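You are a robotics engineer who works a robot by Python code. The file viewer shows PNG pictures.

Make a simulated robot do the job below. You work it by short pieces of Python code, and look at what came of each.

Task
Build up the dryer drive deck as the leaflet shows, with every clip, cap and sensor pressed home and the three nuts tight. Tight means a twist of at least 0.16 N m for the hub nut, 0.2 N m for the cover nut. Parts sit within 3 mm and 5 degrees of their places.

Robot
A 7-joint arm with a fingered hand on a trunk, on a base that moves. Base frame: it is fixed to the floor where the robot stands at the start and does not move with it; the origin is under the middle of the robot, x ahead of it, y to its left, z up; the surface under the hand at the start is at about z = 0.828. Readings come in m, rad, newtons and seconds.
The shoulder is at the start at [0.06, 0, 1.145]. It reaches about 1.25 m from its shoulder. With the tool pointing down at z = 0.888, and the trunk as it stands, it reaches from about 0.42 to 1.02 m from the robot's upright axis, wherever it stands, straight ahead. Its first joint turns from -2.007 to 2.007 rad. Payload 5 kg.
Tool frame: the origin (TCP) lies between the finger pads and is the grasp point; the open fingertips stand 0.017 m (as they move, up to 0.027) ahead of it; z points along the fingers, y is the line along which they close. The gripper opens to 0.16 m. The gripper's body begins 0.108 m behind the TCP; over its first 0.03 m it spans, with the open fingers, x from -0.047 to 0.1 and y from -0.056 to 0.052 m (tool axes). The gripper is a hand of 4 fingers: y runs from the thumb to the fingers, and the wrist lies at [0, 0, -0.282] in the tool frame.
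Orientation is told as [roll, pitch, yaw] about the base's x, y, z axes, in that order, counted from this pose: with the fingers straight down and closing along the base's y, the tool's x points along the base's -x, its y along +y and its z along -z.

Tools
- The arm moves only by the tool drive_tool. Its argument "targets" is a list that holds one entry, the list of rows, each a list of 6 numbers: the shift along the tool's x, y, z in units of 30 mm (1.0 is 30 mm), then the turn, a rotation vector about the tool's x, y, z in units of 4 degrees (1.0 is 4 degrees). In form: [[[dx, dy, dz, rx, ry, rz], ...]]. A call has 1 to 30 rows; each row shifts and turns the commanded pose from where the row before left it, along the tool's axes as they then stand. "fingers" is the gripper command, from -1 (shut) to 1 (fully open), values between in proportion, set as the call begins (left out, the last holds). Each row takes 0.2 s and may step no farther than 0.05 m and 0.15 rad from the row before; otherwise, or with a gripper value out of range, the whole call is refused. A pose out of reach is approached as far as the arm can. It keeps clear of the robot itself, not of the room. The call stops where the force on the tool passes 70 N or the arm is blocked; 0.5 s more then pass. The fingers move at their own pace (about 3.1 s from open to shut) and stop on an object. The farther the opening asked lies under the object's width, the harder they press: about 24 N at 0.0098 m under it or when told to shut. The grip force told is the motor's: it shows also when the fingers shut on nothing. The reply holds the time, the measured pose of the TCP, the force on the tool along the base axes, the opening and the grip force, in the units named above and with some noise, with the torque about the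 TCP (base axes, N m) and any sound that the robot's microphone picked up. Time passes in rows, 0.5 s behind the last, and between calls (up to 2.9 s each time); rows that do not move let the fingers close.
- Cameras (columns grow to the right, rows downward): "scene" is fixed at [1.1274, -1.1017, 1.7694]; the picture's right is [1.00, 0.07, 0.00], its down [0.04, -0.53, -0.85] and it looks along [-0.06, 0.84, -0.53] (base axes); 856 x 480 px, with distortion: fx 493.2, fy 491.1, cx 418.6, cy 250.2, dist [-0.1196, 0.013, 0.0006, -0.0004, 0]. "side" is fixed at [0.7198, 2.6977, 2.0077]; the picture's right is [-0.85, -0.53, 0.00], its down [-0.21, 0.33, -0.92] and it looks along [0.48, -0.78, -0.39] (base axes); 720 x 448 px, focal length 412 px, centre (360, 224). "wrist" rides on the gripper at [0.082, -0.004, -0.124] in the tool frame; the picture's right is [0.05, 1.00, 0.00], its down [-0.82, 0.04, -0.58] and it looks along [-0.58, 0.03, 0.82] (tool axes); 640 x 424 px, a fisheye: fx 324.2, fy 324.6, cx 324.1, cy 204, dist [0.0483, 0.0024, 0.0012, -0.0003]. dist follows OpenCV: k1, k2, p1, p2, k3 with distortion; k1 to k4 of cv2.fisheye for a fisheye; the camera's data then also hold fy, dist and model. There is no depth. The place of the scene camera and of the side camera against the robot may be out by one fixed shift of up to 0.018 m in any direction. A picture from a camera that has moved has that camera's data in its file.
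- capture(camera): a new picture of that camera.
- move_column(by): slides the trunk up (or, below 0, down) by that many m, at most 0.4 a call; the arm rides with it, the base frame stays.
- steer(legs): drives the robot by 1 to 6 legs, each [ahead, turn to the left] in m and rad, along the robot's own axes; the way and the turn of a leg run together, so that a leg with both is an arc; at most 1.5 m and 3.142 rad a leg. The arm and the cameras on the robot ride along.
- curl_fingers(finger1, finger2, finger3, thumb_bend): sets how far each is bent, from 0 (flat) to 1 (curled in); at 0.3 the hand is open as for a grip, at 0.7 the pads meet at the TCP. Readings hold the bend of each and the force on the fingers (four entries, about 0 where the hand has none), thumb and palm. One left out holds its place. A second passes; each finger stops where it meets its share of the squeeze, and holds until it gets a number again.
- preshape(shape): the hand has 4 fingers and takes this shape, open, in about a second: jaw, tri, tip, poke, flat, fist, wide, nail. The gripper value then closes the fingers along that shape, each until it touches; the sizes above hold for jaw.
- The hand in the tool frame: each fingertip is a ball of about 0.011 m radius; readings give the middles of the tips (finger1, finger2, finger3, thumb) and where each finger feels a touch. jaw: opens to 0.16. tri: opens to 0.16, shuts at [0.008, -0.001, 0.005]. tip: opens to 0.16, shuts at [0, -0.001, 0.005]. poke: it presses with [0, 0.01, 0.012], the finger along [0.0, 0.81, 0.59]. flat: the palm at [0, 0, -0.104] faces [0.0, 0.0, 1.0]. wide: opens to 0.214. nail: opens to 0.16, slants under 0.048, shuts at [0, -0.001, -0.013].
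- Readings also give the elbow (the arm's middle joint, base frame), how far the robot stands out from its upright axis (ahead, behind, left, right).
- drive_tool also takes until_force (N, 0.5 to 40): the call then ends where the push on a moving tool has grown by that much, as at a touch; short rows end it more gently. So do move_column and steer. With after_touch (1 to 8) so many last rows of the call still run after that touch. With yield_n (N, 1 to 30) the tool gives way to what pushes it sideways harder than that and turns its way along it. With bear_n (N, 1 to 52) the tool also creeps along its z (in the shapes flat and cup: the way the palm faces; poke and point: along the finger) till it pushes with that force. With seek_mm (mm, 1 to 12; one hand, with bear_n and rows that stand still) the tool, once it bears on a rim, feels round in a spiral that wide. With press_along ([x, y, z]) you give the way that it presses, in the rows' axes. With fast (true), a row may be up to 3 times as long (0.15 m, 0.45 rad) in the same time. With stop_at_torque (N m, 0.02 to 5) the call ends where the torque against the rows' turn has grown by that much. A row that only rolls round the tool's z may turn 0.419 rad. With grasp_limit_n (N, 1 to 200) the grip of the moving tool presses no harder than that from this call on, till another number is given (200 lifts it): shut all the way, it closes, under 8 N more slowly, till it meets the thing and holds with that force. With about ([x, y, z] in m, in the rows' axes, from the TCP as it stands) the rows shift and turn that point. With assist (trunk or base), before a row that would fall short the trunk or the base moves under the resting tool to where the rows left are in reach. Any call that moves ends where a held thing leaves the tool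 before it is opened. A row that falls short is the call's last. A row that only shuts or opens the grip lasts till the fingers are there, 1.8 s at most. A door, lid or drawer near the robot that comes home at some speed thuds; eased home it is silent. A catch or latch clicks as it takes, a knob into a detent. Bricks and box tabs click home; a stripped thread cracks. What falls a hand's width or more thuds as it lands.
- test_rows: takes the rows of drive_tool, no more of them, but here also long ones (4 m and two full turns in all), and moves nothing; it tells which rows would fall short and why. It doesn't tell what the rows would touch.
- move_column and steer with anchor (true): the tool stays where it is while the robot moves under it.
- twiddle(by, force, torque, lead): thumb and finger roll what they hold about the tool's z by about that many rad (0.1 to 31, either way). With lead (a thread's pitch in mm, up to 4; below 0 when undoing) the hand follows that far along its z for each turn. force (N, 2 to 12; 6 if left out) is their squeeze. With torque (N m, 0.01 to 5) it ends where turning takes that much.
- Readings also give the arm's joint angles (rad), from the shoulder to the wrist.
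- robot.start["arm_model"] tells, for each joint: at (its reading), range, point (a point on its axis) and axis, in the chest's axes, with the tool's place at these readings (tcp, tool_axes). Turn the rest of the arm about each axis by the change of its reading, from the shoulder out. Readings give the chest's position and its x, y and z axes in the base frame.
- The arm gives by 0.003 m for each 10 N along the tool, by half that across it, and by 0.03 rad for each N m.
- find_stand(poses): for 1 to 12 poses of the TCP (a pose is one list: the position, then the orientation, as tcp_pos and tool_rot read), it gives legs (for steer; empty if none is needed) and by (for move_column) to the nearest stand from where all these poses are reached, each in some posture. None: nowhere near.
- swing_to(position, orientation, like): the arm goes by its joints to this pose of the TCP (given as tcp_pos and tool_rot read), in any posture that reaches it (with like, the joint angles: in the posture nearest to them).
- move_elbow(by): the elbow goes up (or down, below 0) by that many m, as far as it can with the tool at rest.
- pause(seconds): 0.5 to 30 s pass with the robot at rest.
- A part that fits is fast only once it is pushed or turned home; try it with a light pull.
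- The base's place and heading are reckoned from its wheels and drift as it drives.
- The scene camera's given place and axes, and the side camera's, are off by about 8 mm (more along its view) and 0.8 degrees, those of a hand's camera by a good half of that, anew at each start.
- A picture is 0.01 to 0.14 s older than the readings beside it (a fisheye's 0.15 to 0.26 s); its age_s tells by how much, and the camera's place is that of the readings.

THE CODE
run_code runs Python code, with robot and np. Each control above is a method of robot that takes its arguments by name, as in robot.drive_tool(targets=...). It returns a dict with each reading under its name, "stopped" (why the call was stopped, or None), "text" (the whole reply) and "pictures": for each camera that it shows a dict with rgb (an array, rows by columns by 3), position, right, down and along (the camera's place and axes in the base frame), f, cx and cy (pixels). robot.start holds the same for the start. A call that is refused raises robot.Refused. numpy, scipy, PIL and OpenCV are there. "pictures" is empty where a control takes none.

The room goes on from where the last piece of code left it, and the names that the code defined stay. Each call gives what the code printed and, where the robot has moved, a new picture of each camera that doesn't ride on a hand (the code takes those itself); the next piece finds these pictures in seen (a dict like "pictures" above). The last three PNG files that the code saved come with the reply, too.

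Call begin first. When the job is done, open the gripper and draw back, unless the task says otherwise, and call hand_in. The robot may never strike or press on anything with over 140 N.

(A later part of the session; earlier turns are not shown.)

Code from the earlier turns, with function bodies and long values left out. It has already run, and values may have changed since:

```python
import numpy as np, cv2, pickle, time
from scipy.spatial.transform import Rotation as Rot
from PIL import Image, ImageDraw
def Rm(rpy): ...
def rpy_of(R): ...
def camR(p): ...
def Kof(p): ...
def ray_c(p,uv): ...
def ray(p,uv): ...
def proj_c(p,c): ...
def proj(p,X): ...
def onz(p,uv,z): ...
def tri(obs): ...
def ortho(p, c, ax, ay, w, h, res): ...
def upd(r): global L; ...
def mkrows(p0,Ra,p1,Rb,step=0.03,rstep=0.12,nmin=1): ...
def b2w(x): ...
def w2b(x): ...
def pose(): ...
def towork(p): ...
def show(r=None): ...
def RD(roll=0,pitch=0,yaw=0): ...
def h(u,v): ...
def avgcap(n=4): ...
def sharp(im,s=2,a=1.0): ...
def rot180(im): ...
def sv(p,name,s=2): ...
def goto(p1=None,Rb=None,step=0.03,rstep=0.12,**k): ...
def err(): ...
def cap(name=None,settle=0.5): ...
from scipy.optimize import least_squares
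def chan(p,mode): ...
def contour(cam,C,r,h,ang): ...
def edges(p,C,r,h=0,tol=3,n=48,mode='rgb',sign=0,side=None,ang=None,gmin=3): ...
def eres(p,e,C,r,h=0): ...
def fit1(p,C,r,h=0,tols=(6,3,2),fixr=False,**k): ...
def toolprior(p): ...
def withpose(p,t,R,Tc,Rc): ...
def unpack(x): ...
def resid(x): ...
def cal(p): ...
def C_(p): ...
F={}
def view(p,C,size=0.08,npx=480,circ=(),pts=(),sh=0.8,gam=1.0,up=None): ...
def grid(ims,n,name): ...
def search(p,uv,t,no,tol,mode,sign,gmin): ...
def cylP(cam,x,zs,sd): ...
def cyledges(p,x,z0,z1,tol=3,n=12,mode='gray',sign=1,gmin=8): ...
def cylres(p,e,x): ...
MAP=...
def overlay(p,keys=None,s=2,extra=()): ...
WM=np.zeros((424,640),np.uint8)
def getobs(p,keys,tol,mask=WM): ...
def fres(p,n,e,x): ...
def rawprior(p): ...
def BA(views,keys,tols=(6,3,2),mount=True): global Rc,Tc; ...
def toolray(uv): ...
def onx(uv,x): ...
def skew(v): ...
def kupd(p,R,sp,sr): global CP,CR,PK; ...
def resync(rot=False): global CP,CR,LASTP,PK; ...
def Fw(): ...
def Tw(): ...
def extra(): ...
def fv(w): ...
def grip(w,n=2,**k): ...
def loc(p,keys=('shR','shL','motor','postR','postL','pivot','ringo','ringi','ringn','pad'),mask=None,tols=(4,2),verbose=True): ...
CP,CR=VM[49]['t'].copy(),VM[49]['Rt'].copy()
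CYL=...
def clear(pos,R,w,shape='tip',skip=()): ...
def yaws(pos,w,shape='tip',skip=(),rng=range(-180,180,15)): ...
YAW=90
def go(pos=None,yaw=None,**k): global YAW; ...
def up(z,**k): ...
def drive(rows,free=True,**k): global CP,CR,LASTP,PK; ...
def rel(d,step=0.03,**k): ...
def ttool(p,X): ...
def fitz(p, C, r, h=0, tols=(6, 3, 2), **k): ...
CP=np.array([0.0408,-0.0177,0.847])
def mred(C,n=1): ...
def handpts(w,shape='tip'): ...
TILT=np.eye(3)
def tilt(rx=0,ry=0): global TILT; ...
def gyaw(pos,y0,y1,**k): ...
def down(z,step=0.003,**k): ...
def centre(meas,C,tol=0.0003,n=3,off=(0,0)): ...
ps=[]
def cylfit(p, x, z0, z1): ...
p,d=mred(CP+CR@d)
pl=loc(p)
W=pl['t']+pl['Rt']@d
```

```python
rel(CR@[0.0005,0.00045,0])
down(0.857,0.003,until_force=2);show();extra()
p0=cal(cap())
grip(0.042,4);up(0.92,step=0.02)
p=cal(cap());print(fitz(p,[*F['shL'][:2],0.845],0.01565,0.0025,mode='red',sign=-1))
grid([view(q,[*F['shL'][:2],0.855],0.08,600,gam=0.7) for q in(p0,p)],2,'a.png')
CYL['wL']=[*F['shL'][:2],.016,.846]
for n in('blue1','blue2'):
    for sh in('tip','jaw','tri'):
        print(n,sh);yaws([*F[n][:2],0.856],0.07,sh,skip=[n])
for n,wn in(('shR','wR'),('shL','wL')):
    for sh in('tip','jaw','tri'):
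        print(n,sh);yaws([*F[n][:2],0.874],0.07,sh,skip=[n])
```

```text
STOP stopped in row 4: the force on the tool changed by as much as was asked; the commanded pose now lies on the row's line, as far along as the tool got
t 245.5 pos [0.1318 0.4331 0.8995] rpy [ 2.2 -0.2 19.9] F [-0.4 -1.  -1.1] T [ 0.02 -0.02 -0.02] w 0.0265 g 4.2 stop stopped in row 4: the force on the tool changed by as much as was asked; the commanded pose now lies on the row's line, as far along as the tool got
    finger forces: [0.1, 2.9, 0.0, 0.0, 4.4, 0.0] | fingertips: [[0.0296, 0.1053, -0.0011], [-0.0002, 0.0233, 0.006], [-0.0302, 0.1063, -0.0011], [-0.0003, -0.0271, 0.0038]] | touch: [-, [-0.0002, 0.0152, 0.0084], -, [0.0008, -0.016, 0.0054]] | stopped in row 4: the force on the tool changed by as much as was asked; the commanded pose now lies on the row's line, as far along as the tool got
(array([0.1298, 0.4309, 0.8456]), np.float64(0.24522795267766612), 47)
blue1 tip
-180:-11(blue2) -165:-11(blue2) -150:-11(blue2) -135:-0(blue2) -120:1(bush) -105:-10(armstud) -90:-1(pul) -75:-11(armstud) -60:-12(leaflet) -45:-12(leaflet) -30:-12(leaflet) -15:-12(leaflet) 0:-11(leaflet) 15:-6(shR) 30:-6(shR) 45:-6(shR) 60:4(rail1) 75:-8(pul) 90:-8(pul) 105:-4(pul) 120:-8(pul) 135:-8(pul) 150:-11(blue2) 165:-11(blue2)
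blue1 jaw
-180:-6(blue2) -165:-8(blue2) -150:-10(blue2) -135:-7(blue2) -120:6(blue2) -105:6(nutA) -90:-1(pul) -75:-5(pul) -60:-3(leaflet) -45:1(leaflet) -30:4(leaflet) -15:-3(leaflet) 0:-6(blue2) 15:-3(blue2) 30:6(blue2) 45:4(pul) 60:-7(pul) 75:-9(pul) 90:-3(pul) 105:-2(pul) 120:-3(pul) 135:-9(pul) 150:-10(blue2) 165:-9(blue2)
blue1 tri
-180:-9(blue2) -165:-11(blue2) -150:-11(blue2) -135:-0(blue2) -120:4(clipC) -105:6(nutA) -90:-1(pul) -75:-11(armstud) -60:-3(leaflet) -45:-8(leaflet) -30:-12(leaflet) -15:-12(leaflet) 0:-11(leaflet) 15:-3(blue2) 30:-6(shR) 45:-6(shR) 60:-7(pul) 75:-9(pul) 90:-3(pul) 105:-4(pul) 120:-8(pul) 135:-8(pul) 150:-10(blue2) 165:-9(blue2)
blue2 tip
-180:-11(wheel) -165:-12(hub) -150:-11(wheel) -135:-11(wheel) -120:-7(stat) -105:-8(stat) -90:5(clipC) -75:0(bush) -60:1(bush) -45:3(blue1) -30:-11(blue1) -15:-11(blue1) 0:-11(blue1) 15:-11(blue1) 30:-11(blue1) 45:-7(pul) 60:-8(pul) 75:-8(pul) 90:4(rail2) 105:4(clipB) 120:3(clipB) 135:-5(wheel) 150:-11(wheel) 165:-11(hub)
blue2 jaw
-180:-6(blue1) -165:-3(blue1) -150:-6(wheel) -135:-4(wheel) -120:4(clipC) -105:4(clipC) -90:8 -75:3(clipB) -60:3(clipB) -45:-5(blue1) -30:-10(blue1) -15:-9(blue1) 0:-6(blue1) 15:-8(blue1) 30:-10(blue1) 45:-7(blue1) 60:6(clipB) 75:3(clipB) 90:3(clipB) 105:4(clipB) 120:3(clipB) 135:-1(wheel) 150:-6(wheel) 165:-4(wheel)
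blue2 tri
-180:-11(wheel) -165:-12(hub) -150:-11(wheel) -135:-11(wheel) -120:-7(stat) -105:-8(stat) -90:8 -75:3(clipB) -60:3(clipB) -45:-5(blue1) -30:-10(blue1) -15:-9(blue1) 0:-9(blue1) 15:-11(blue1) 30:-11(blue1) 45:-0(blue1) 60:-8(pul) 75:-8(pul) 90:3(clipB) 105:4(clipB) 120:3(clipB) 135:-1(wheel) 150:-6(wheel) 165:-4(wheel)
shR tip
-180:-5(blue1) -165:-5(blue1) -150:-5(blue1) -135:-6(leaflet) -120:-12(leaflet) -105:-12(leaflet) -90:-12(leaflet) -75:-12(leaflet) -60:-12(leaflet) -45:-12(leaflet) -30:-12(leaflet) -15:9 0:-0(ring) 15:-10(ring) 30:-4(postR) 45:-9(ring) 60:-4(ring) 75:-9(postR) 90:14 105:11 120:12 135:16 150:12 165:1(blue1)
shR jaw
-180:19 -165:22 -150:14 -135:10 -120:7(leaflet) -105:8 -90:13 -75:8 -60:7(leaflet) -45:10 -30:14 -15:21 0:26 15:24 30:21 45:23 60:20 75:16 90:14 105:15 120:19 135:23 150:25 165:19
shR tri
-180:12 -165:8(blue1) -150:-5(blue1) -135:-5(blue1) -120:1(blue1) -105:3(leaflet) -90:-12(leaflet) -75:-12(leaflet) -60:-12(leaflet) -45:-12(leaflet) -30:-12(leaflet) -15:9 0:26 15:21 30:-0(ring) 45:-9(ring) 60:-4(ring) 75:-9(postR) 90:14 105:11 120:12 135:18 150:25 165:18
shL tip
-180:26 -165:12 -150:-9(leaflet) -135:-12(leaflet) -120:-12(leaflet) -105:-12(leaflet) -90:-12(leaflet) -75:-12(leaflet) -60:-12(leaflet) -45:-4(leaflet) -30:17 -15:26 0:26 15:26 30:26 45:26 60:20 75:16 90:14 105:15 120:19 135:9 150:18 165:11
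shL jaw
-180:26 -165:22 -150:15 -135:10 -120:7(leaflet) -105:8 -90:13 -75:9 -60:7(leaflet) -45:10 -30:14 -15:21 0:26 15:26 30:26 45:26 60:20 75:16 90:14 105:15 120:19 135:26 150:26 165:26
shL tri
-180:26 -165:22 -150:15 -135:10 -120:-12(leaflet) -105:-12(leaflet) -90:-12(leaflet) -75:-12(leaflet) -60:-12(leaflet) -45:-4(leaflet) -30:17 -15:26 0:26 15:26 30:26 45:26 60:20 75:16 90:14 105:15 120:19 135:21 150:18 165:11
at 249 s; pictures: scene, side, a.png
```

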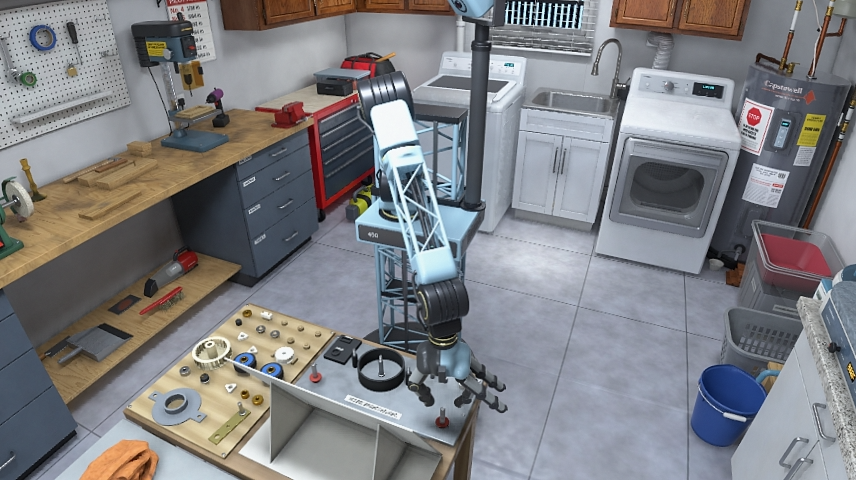

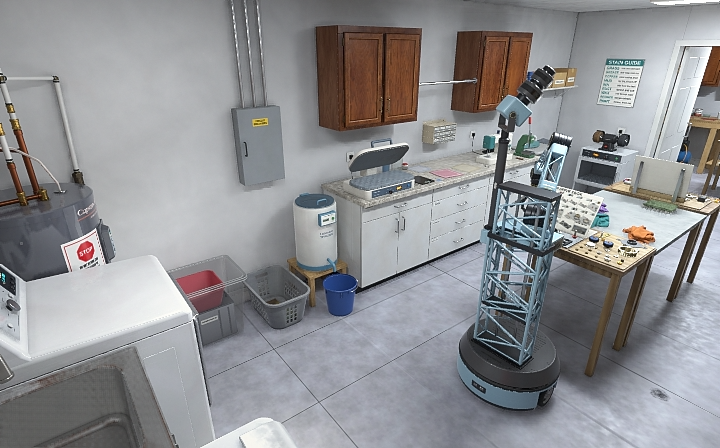

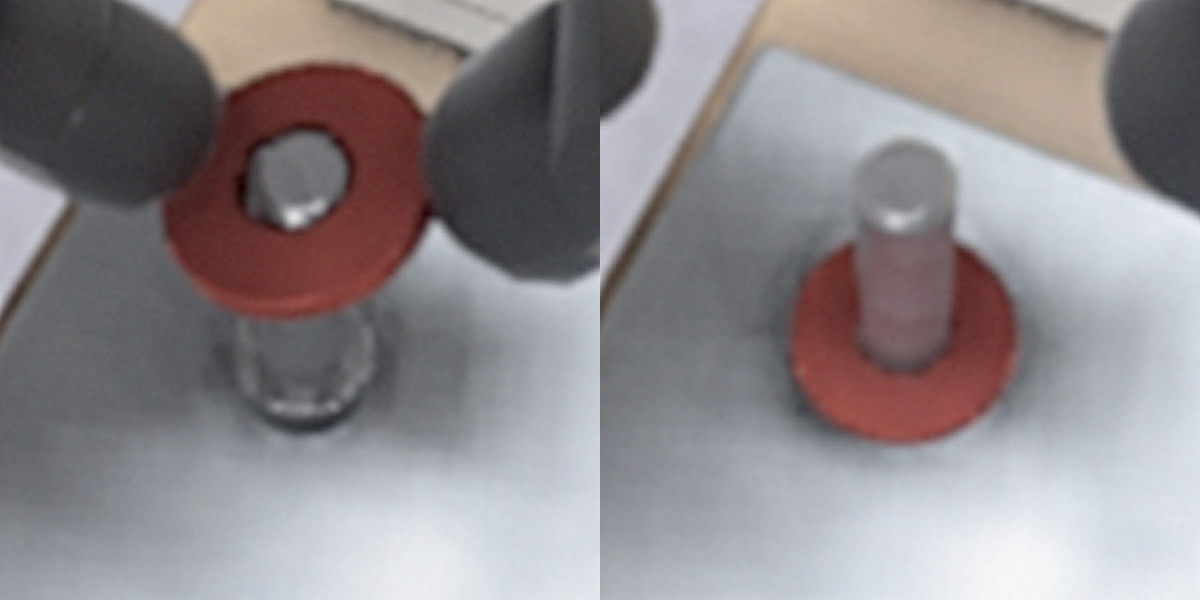

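```python
tilt(0);up(0.98);go([0.04,0.25,0.99],0)
upd(robot.preshape(shape='wide'))
def rawmove(d,n,**k):
    global CP
    d=np.array(d,float);r=upd(robot.drive_tool(targets=[[list(CR.T@d/n/0.03)+[0,0,0]]*n],**k));CP=CP+d
def meas(tag):
    p=cal(cap());pl=loc(p,mask=WM,verbose=False);print(tag,((pl['t']-CP)*1000).round(2),np.degrees(Rot.from_matrix(pl['Rt']@CR.T).as_rotvec()).round(2))
meas('start')
rawmove([0,0,-0.02],1);meas('fast down')
rawmove([0,0,-0.006],2);meas('slow down')
rawmove([0,0,-0.006],2);meas('slow down')
rawmove([0,0,-0.003],3);meas('v slow down')
rawmove([0.001,0,0],1);meas('x+1')
rawmove([0,0,-0.003],1);meas('slow down')
rawmove([0,0.001,0],1);meas('y+1')
rawmove([0,0,-0.003],1);meas('slow down')
rawmove([0,0,0.01],2);meas('up')
rawmove([0,0,-0.006],2,until_force=5);meas('slow down uf')
rawmove([0,0,-0.006],2,until_force=5);meas('slow down uf')
rawmove([0,0,0.01],2);meas('up')
rawmove([0,0,-0.003],1);meas('down')
rawmove([0,0,-0.003],1);meas('down')
```

```text
start [-0.28  0.59  0.4 ] [ 0.13  0.1  -0.25]
fast down [-0.14  0.28  0.15] [ 0.1   0.09 -0.23]
slow down [0.13 0.58 0.82] [ 0.11  0.11 -0.24]
slow down [0.12 0.85 0.62] [ 0.11  0.07 -0.25]
v slow down [-0.51  0.81  1.18] [ 0.09  0.09 -0.26]
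x+1 [-0.08  0.39  1.08] [ 0.11  0.1  -0.24]
slow down [-0.08  0.51  0.97] [ 0.12  0.06 -0.25]
y+1 [-0.41  0.58  0.77] [ 0.12  0.08 -0.25]
slow down [-0.32  0.84  1.16] [ 0.07  0.11 -0.26]
up [-0.25  0.92  1.18] [ 0.12  0.09 -0.24]
slow down uf [0.39 1.01 0.86] [ 0.11  0.12 -0.25]
slow down uf [0.44 1.36 0.3 ] [ 0.09  0.06 -0.26]
up [0.37 1.48 0.55] [ 0.1   0.08 -0.25]
down [-0.18  1.36  1.13] [ 0.11  0.09 -0.26]
down [0.37 0.64 1.02] [ 0.1   0.09 -0.25]
at 269 s; pictures: scene, side
```

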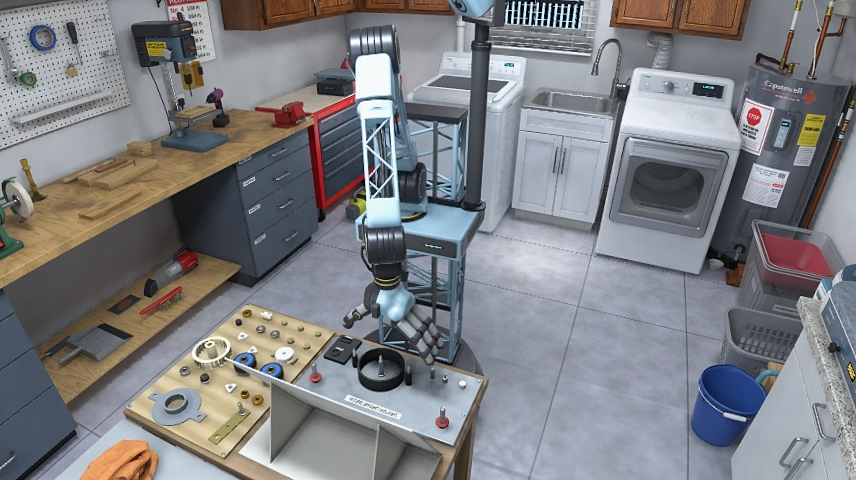

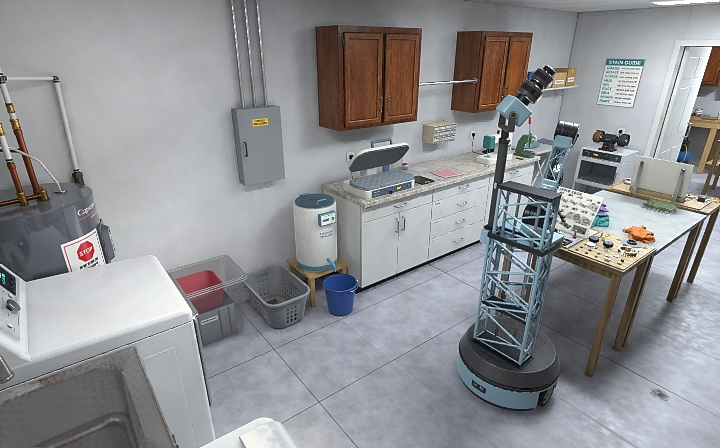

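```python
def vsync(pl): kupd(pl['t'],pl['Rt'],0.0005,0.0008)
p=cal(cap());pl=loc(p,mask=WM);vsync(pl)
def circ3(x,r,ang,dz=0):
    Rr=Rot.from_rotvec([x[3],x[4],0]).as_matrix()
    return x[:3]+(np.c_[r*np.cos(ang),r*np.sin(ang),0*ang+dz])@Rr.T
def fit5(p,C,rings,tols=(6,3,2),n=60,tl=(0,0),prior=0.1,mask=None):
    # rings: list of (r,dz,mode,sign,side); returns centre and tilt (rx,ry)
    x=np.r_[C[:3],tl];ang=np.arange(n)*2*np.pi/n
    for tol in tols:
        ob=[]
        for r,dz,mode,sign,side in rings:
            P=circ3(x,r,ang,dz);uv=proj(p,P);t=proj(p,circ3(x,r,ang+0.01,dz))-uv;t/=np.linalg.norm(t,axis=1)[:,None]
            no=np.c_[t[:,1],-t[:,0]];no*=np.sign((no*(proj(p,circ3(x,r+1e-4,ang,dz))-uv)).sum(1))[:,None]
            pts,ok,g=search(p,uv,t,no,tol,mode,sign,3)
            v=(p['position']-P)[:,:2];cn=(v*np.c_[np.cos(ang),np.sin(ang)]).sum(1)/np.linalg.norm(v,axis=1)
            if side=='far': ok&=cn<-0.05
            if side=='near': ok&=cn>0.05
            if side=='far2': ok&=cn<-0.35
            if side=='near2': ok&=cn>0.35
            ob.append((r,dz,ang[ok],pts[ok],no[ok]))
        f=lambda y:np.concatenate([((proj(p,circ3(y,r,a,dz))-pts)*no).sum(1) for r,dz,a,pts,no in ob]+[(y[3:]-tl)/prior*0.3])
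        s=least_squares(f,x,loss='cauchy',f_scale=0.3,x_scale=[1e-3]*3+[1e-2]*2);x=s.x
    return x,np.median(abs(s.fun)),len(s.fun)
def mblue(C):
    p=cal(cap());x,m,n=fit5(p,C,[(0.02392,0,'blue',-1,None)],tols=(8,4,2));d=ttool(p,x[:3]);p['fit']=x
    print('in tool',(d*1000).round(2),'world',x[:3],'tilt',np.degrees(x[3:]).round(2),round(m,2),n);return p,d
go([*F['blue2'][:2]-[0.05,0],0.99],0);upd(robot.preshape(shape='jaw'));grip(0.074,8,grasp_limit_n=12)
go([*F['blue2'][:2],0.96],-90);go([*F['blue2'][:2],0.89])
p,d=centre(mblue,F['blue2']);extra()
down(0.857,0.005,until_force=3);show()
p,d=centre(mblue,F['blue2']);extra()
sv(p,'a.png')
```

```text
loc [ 0.21 -0.18  0.54  0.18  0.15 -0.88] [('shR', 14), ('shL', 11), ('motor', 24), ('postR', 20), ('postL', 20), ('ringo', 32), ('ringi', 32), ('pad', 12)]
in tool [ 0.44  0.18 27.42] world [ 0.182  -0.1149  0.8617] tilt [-0.48 -0.47] 0.15 62
in tool [ 0.45  0.16 27.41] world [ 0.1819 -0.1147  0.8617] tilt [-0.48 -0.44] 0.15 62
in tool [ 0.52  0.09 28.11] world [ 0.1828 -0.1146  0.8616] tilt [-0.13 -0.06] 0.12 62
    finger forces: [0.0, 0.1, 0.0, 0.0, 0.0, 0.1] | fingertips: [[0.0298, 0.0463, 0.006], [0.0004, 0.0466, 0.0057], [-0.0303, 0.0481, 0.0058], [0.0, -0.0501, 0.004]]
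t 285.7 pos [ 0.1815 -0.1149  0.8556] rpy [ -0.1  -0.1 -89.6] F [-0.2  0.2  0.4] T [ 0.01 -0.03  0.02] w 0.0735 g 0.1 stop None
in tool [-0.91  0.06 -4.69] world [ 0.1824 -0.1154  0.861 ] tilt [-0.87 -0.41] 0.14 62
in tool [ 0.35  0.49 -4.55] world [ 0.1825 -0.1151  0.861 ] tilt [-1.15 -0.28] 0.16 62
in tool [ 0.07 -0.55 -3.93] world [ 0.1823 -0.1151  0.861 ] tilt [-1.03 -0.04] 0.16 62
    finger forces: [0.0, 0.0, 0.1, 0.1, 0.0, 0.0] | fingertips: [[0.0298, 0.0463, 0.006], [0.0004, 0.0466, 0.0057], [-0.0303, 0.0481, 0.0058], [0.0, -0.0501, 0.004]]
at 289 s; pictures: scene, side, a.png
```

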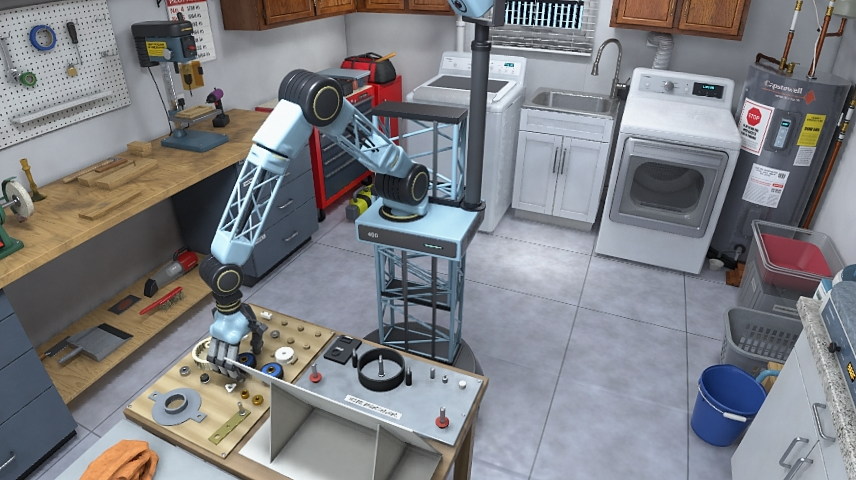

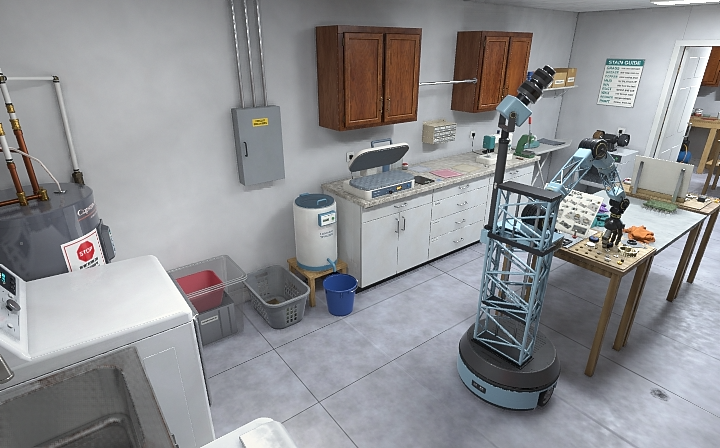

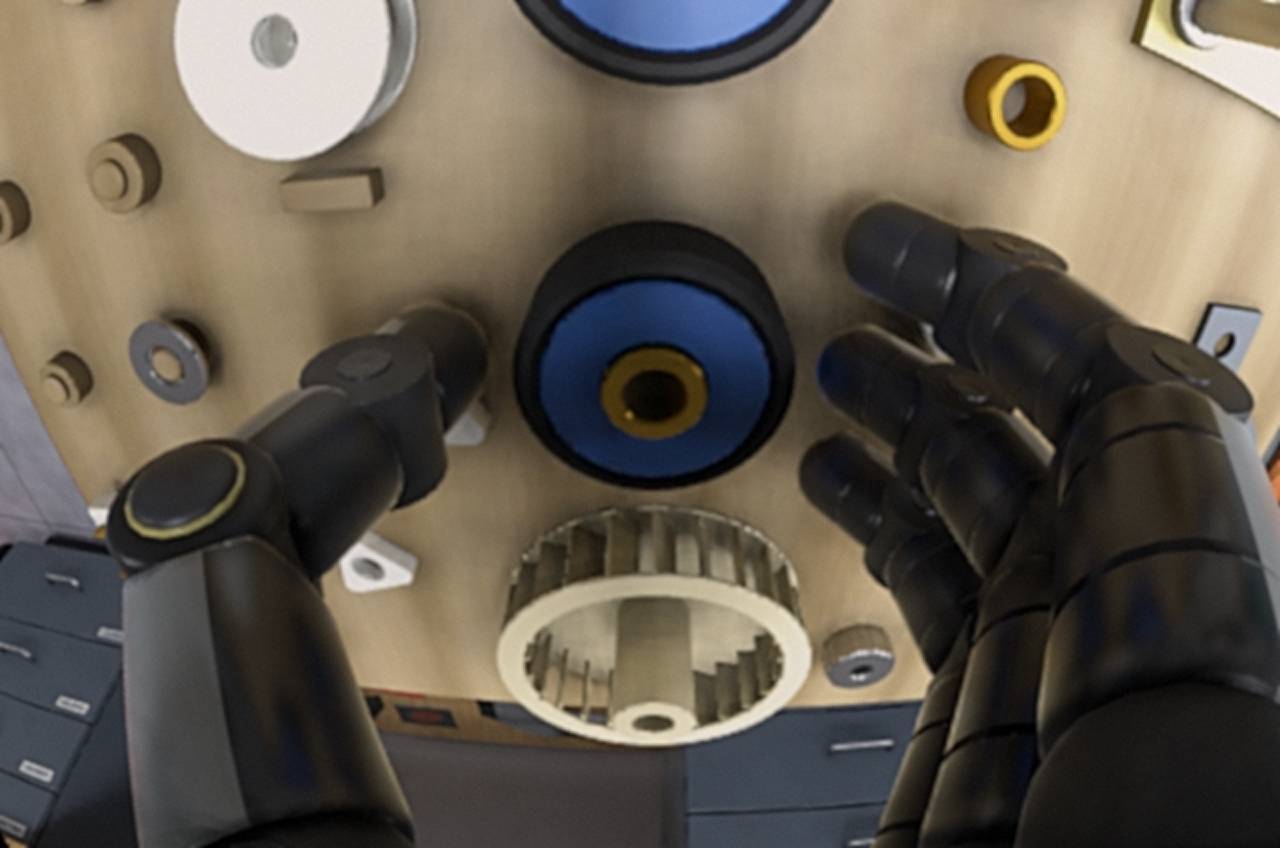

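```python
grip(0.03,8,grasp_limit_n=12);show();extra()
p,d=mblue(F['blue2'])
rel([0,0,0.02],step=0.005);show();extra()
p,d=mblue(CP+CR@d);sv(p,'a.png')
```

```text
t 290.9 pos [ 0.1814 -0.1138  0.8575] rpy [ -0.1  -0.1 -89.6] F [-3.3 -0.5 -0.2] T [-0.    0.03 -0.01] w 0.0488 g 12.1 stop None
    finger forces: [0.0, 7.4, 0.1, 0.0, 10.0, 0.1] | fingertips: [[0.03, 0.0275, 0.0051], [-0.0007, 0.0406, 0.0068], [-0.0301, 0.0292, 0.0049], [0.0006, -0.0382, 0.0042]] | touch: [-, [-0.0002, 0.0322, 0.0071], -, [-0.001, -0.0283, 0.0036]]
in tool [-1.1   2.92 -4.14] world [ 0.1848 -0.1154  0.8613] tilt [-1.02  1.89] 0.14 62
t 292.9 pos [ 0.1824 -0.114   0.8767] rpy [  0.   -0.1 -89.6] F [ 0.6 -0.2 -1.4] T [-0.03  0.01  0.  ] w 0.0481 g 11.4 stop None
    finger forces: [0.1, 9.0, 0.0, 0.0, 8.9, 0.1] | fingertips: [[0.03, 0.0275, 0.0051], [0.0002, 0.0408, 0.0072], [-0.0301, 0.0292, 0.0049], [0.0003, -0.0368, 0.0039]] | touch: [-, [-0.0001, 0.0329, 0.0066], -, [-0.0014, -0.0276, 0.0038]]
in tool [-0.86  3.66 -4.31] world [ 0.1862 -0.1152  0.8814] tilt [-0.63  1.9 ] 0.15 62
at 293 s; pictures: scene, side, a.png
```

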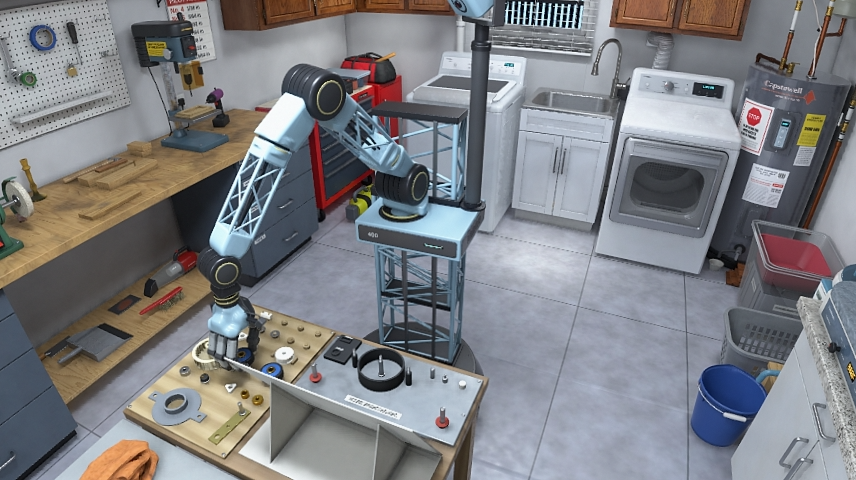

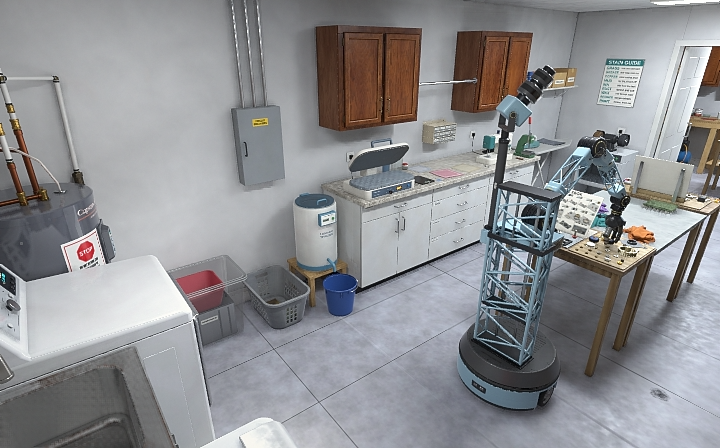

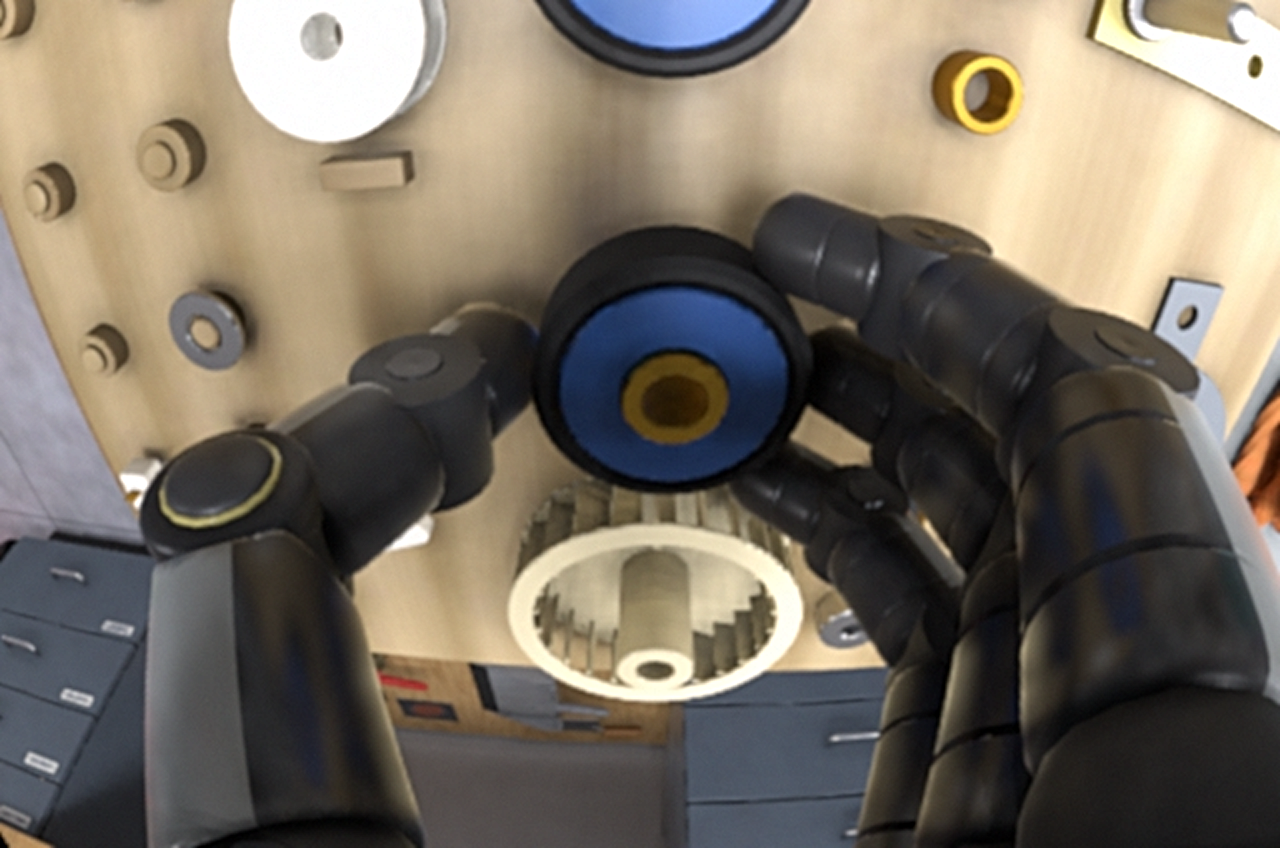

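```python
def axis_tool(p,x,bias=(0,0)):
    a=p['Rt'].T@Rot.from_rotvec([x[3],x[4],0]).apply([0,0,1.]);a=a-np.r_[bias,0];return a/np.linalg.norm(a)
def level(a):
    global TILT
    v=np.cross(a,[0,0,-1.]);TILT=Rot.from_rotvec(v/np.linalg.norm(v)*np.arcsin(np.linalg.norm(v))).as_matrix()
def put(target,pt,yaw=None,**k):
    yaw=YAW if yaw is None else yaw
    return go(np.array(target)-RD(0,0,yaw)@TILT@pt,yaw,**k)
BB=(0.016,0)
a=axis_tool(p,p['fit'],BB);print(a);level(a)
del CYL['blue2']
up(0.96);bot=d-a*0.0333
put([*F['shR'][:2],0.93],bot,0);put([*F['shR'][:2],0.895],bot)
def rollercheck(sh):
    global d,a,bot
    p,d=mblue(CP+CR@d);a=axis_tool(p,p['fit'],BB);bot=d-a*0.0333
    pl=loc(p,keys=('motor','postR','postL','ringo','ringi','ringn','pivot','pad','blue1','pul') if 'blue1' in CYL else ('motor','postR','postL','ringo','ringi','ringn','pivot','pad','pul'))
    W=pl['t']+pl['Rt']@bot;print('axis',(pl['Rt']@a).round(3),'bottom-shaft',((W-F[sh])*1000).round(2),'tool-CP',((pl['t']-CP)*1000).round(2));return pl,W
pl,W=rollercheck('shR')
sv(pl,'a.png')
```

```text
[-0.0051  0.0326 -0.9995]
in tool [-1.51  3.66 -3.79] world [0.1374 0.081  0.9274] tilt [ 0.23 -0.5 ] 0.17 62
loc [ 0.88  0.1   0.5  -0.62  0.12  0.65] [('motor', 22), ('ringo', 13), ('ringi', 13), ('blue1', 23), ('pul', 27)]
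axis [ 0.007 -0.003  1.   ] bottom-shaft [1.2  0.01 5.53] tool-CP [ 0.73 -0.03  0.31]
at 299 s; pictures: scene, side, a.png
```

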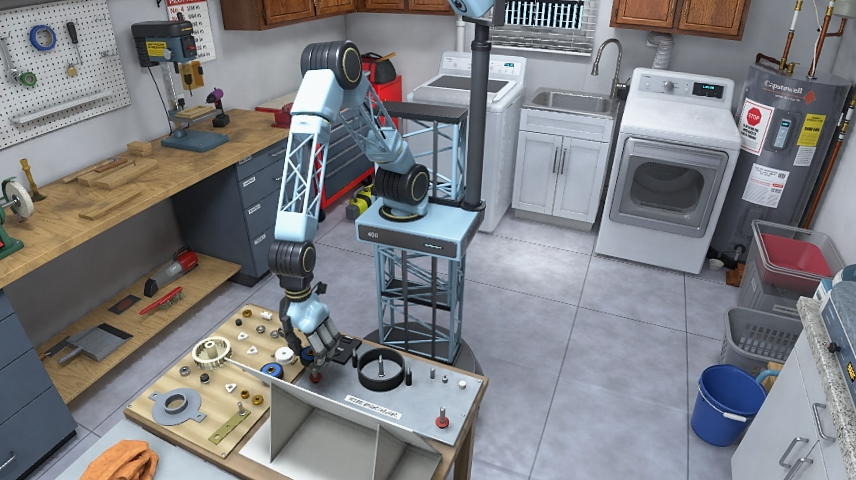

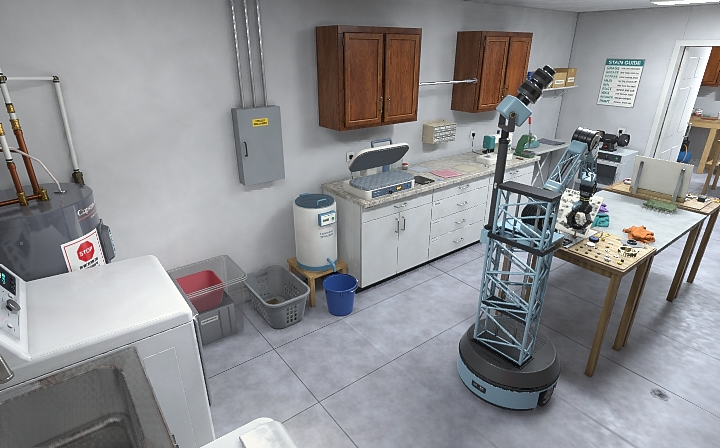

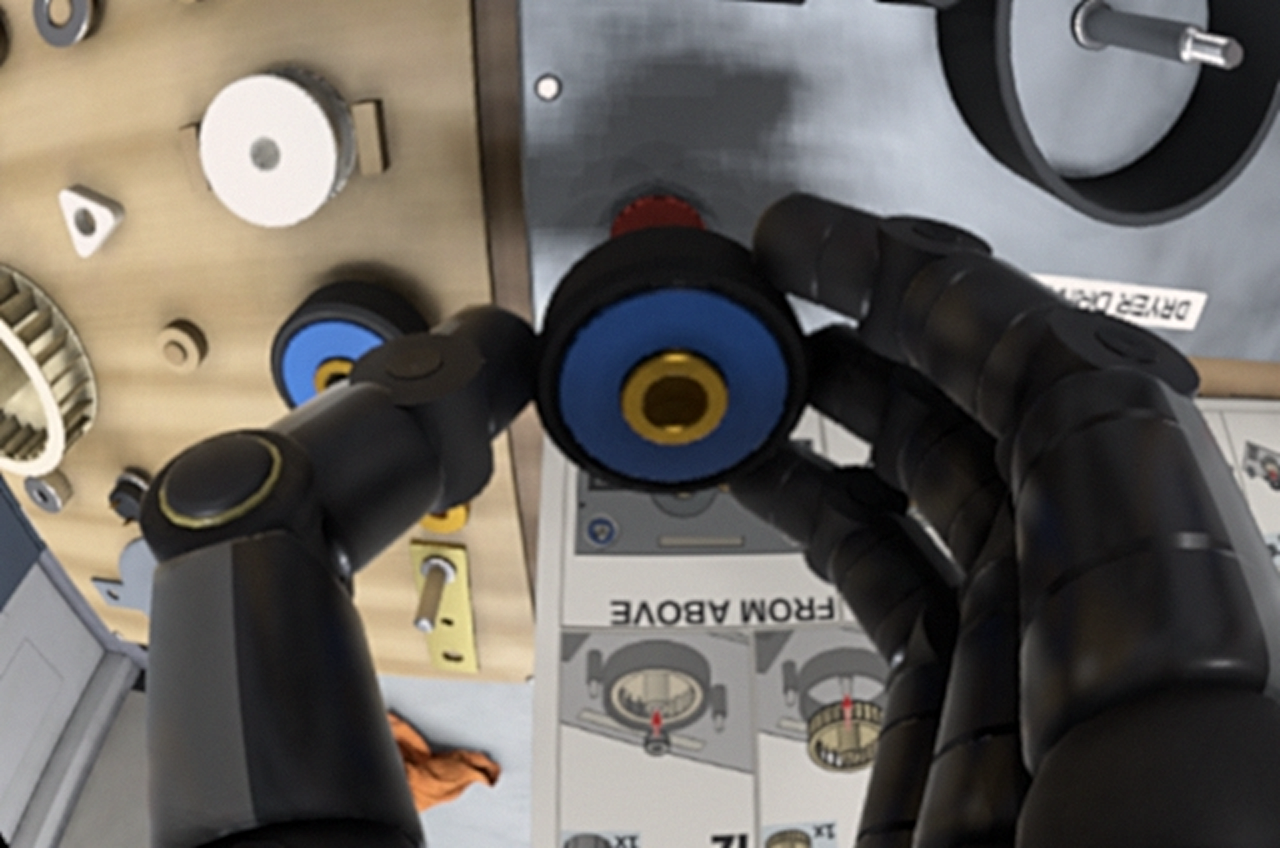

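```python
CYL['peg6']=[*F['blue2'][:2],.009,.84]
HR=0.0245
def rollercheck(sh):
    global d,a,bot
    p,d=mblue(CP+CR@d);a=axis_tool(p,p['fit'],BB);bot=d-a*HR
    pl=loc(p,keys=('motor','postR','postL','ringo','ringi','ringn','pivot','pad','blue1','pul') if 'blue1' in CYL else ('motor','postR','postL','ringo','ringi','ringn','pivot','pad','pul'))
    W=pl['t']+pl['Rt']@bot;print('axis',(pl['Rt']@a).round(3),'bottom-shaft',((W-F[sh])*1000).round(2),'tool-CP',((pl['t']-CP)*1000).round(2));return pl,W
rel([-0.0009,0,-0.009],step=0.005,until_force=3)
pl,W=rollercheck('shR')
e=(F['shR']-W)*[1,1,0];rel(e*0.8-[0,0,0.001])
zs=CP[2]-((CP+CR@bot)[2]-0.8455);print('seat z',zs)
down(zs-0.004,0.003,until_force=4);show();extra()
p,d2=mblue(CP+CR@d);sv(p,'a.png')
```

```text
in tool [-1.52  3.66 -3.53] world [0.1369 0.0812 0.9184] tilt [ 0.06 -1.14] 0.21 62
loc [ 0.94  0.27  0.1  -0.75  0.07 -0.05] [('motor', 24), ('ringo', 11), ('ringi', 14), ('blue1', 21), ('pul', 27)]
axis [-0.004 -0.     1.   ] bottom-shaft [1.12 0.26 5.  ] tool-CP [1.21 0.32 0.23]
seat z 0.866350664406449
STOP stopped in row 18: the force on the tool changed by as much as was asked; the commanded pose now lies on the row's line, as far along as the tool got
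t 304.7 pos [0.1353 0.077  0.8643] rpy [ 1.7 -0.3 -0. ] F [-0.3  0.4  0.8] T [0.02 0.04 0.01] w 0.048 g 12.6 stop stopped in row 18: the force on the tool changed by as much as was asked; the commanded pose now lies on the row's line, as far along as the tool got
    finger forces: [0.0, 9.3, 0.1, 0.0, 9.3, 0.0] | fingertips: [[0.03, 0.0275, 0.0051], [0.0002, 0.0408, 0.0072], [-0.0301, 0.0292, 0.0049], [0.0003, -0.0368, 0.0039]] | touch: [-, [-0.0003, 0.0331, 0.0067], -, [-0.0009, -0.0266, 0.0046]] | stopped in row 18: the force on the tool changed by as much as was asked; the commanded pose now lies on the row's line, as far along as the tool got
in tool [-0.89  3.77 -4.39] world [0.1358 0.0811 0.8692] tilt [-0.39 -1.41] 0.11 62
at 305 s; pictures: scene, side, a.png
```

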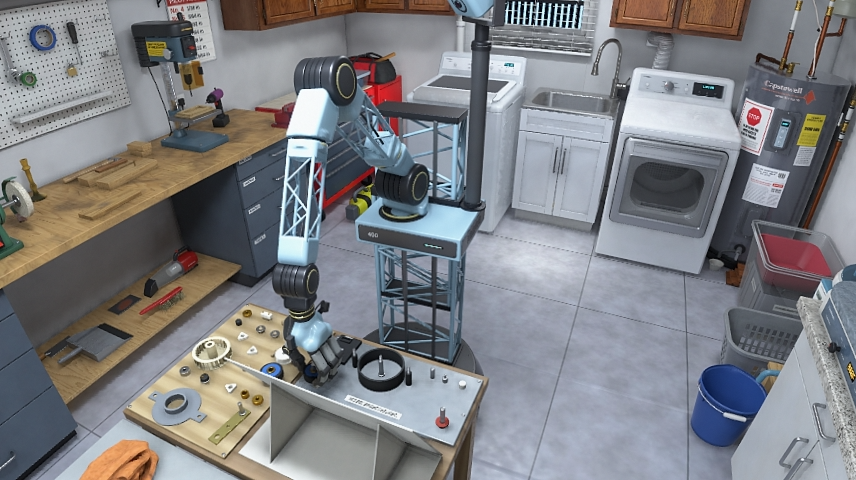

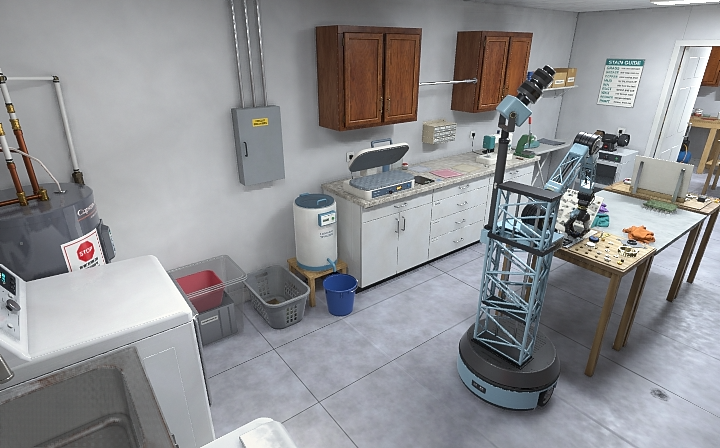

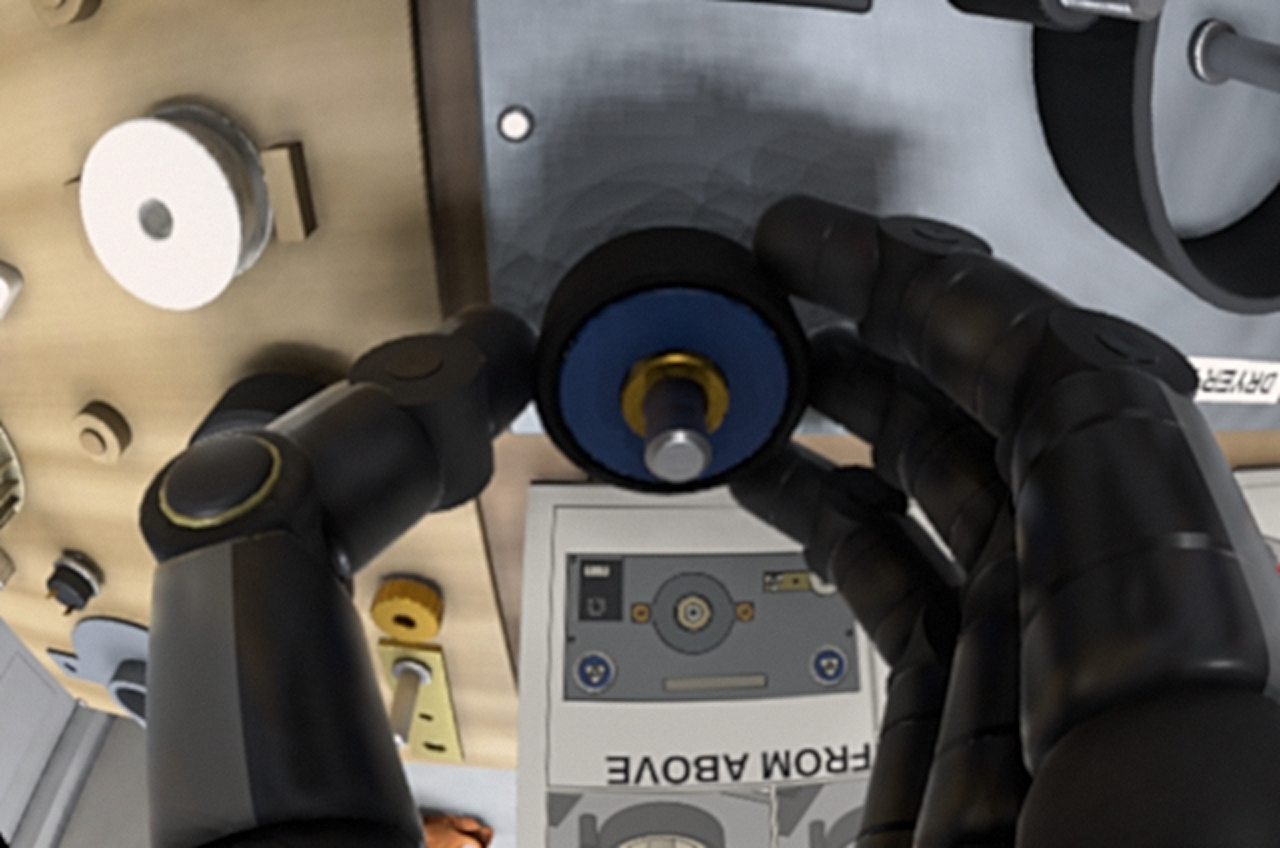

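```python
grip(0.076,6);show();up(0.93,step=0.02)
p,_=mblue([*F['shR'][:2],0.869])
CYL['rolR']=[*F['shR'][:2],.03,.871];tilt(0)
yaws([*F['blue1'][:2],0.857],0.074,'jaw',skip=['blue1'],rng=range(-60,61,10))
```

```text
t 307.5 pos [0.1353 0.077  0.8642] rpy [ 1.7 -0.3 -0. ] F [ 1.   0.2 -0.2] T [ 0.01 -0.01 -0.02] w 0.0758 g 0.1 stop None
in tool [-0.35  1.45 61.11] world [0.1363 0.0817 0.87  ] tilt [-0.01 -0.92] 0.12 62
-60:-3(leaflet) -50:-4(leaflet) -40:2(leaflet) -30:2(leaflet) -20:-2(leaflet) -10:-3(leaflet) 0:-4(leaflet) 10:2(leaflet) 20:6(leaflet) 30:11 40:5(rolR) 50:-0(pul) 60:-7(pul)
at 309 s; pictures: scene, side
```

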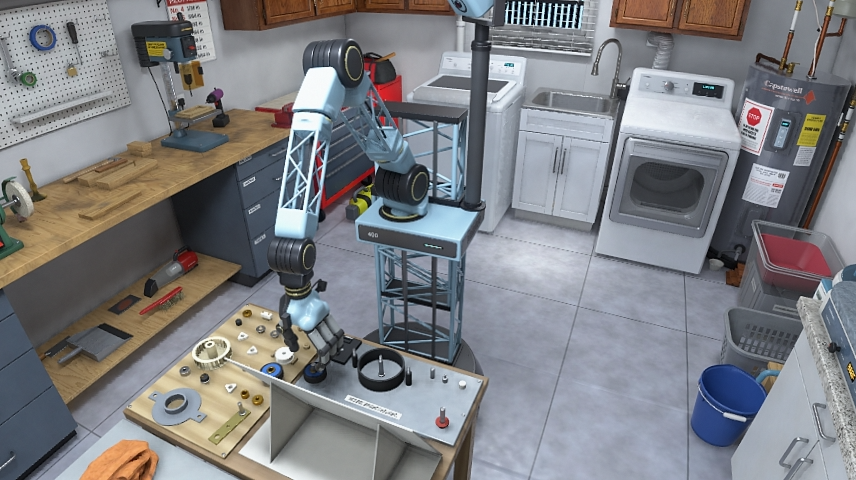

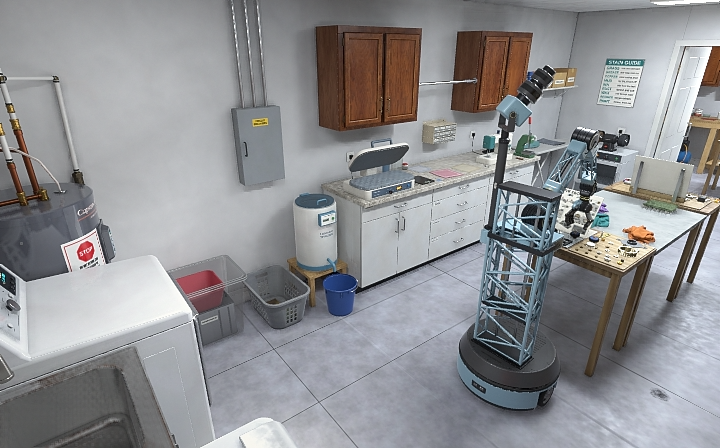

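```python
grip(0.072)
go([*F['blue1'][:2],0.93],29);go([*F['blue1'][:2],0.885])
p,d=centre(mblue,F['blue1'],tol=0.0006)
r=down(0.8565,0.005,until_force=3);assert not r['stopped']
p,d=centre(mblue,F['blue1'],tol=0.0005,off=(0.0005,0.0018),n=2)
grip(0.035,8,grasp_limit_n=12);show();extra()
rel([0,0,0.02],step=0.005);show();extra()
p,d=mblue(CP+CR@[0,0.003,-0.004]);a=axis_tool(p,p['fit'],BB);print(a);sv(p,'a.png')
```

```text
in tool [-1.67  0.69 23.45] world [ 0.1808 -0.0242  0.8614] tilt [-0.25  0.12] 0.13 62
in tool [-0.07  0.45 23.45] world [ 0.1818 -0.0242  0.8613] tilt [0.21 0.31] 0.11 62
in tool [ 0.29 -1.17 -3.38] world [ 0.1813 -0.0255  0.8607] tilt [ 0.42 -0.42] 0.16 62
in tool [ 1.2   1.99 -3.67] world [ 0.181  -0.0248  0.8606] tilt [ 0.29 -0.04] 0.16 62
t 319.6 pos [ 0.1833 -0.0261  0.8566] rpy [ 0.1 -0.1 29. ] F [-0.1 -0.4  0.5] T [0.02 0.01 0.  ] w 0.0469 g 12.2 stop None
    finger forces: [0.7, 8.2, 0.1, 0.0, 9.5, 0.0] | fingertips: [[0.0299, 0.0302, 0.0061], [-0.0002, 0.0409, 0.0076], [-0.0301, 0.0286, 0.0049], [0.0, -0.0373, 0.0039]] | touch: [[0.0227, 0.0234, 0.0056], [0.0023, 0.033, 0.0071], -, [0.0009, -0.027, 0.0048]]
t 320.9 pos [ 0.1831 -0.0257  0.8763] rpy [-0.1 -0.1 29. ] F [ 0.7  1.1 -1.2] T [ 0.01 -0.03 -0.01] w 0.0468 g 11.8 stop None
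    finger forces: [0.6, 8.1, 0.0, 0.0, 9.3, 0.0] | fingertips: [[0.0299, 0.0302, 0.0061], [-0.0002, 0.0409, 0.0076], [-0.0301, 0.0286, 0.0049], [0.0, -0.0373, 0.0039]] | touch: [[0.0233, 0.0233, 0.0066], [0.002, 0.0331, 0.0072], -, [0.0009, -0.027, 0.0039]]
in tool [ 1.26  3.55 -3.25] world [ 0.1801 -0.0235  0.8799] tilt [-0.44  0.05] 0.17 62
[-0.0213  0.0065 -0.9998]
at 321 s; pictures: scene, side, a.png
```

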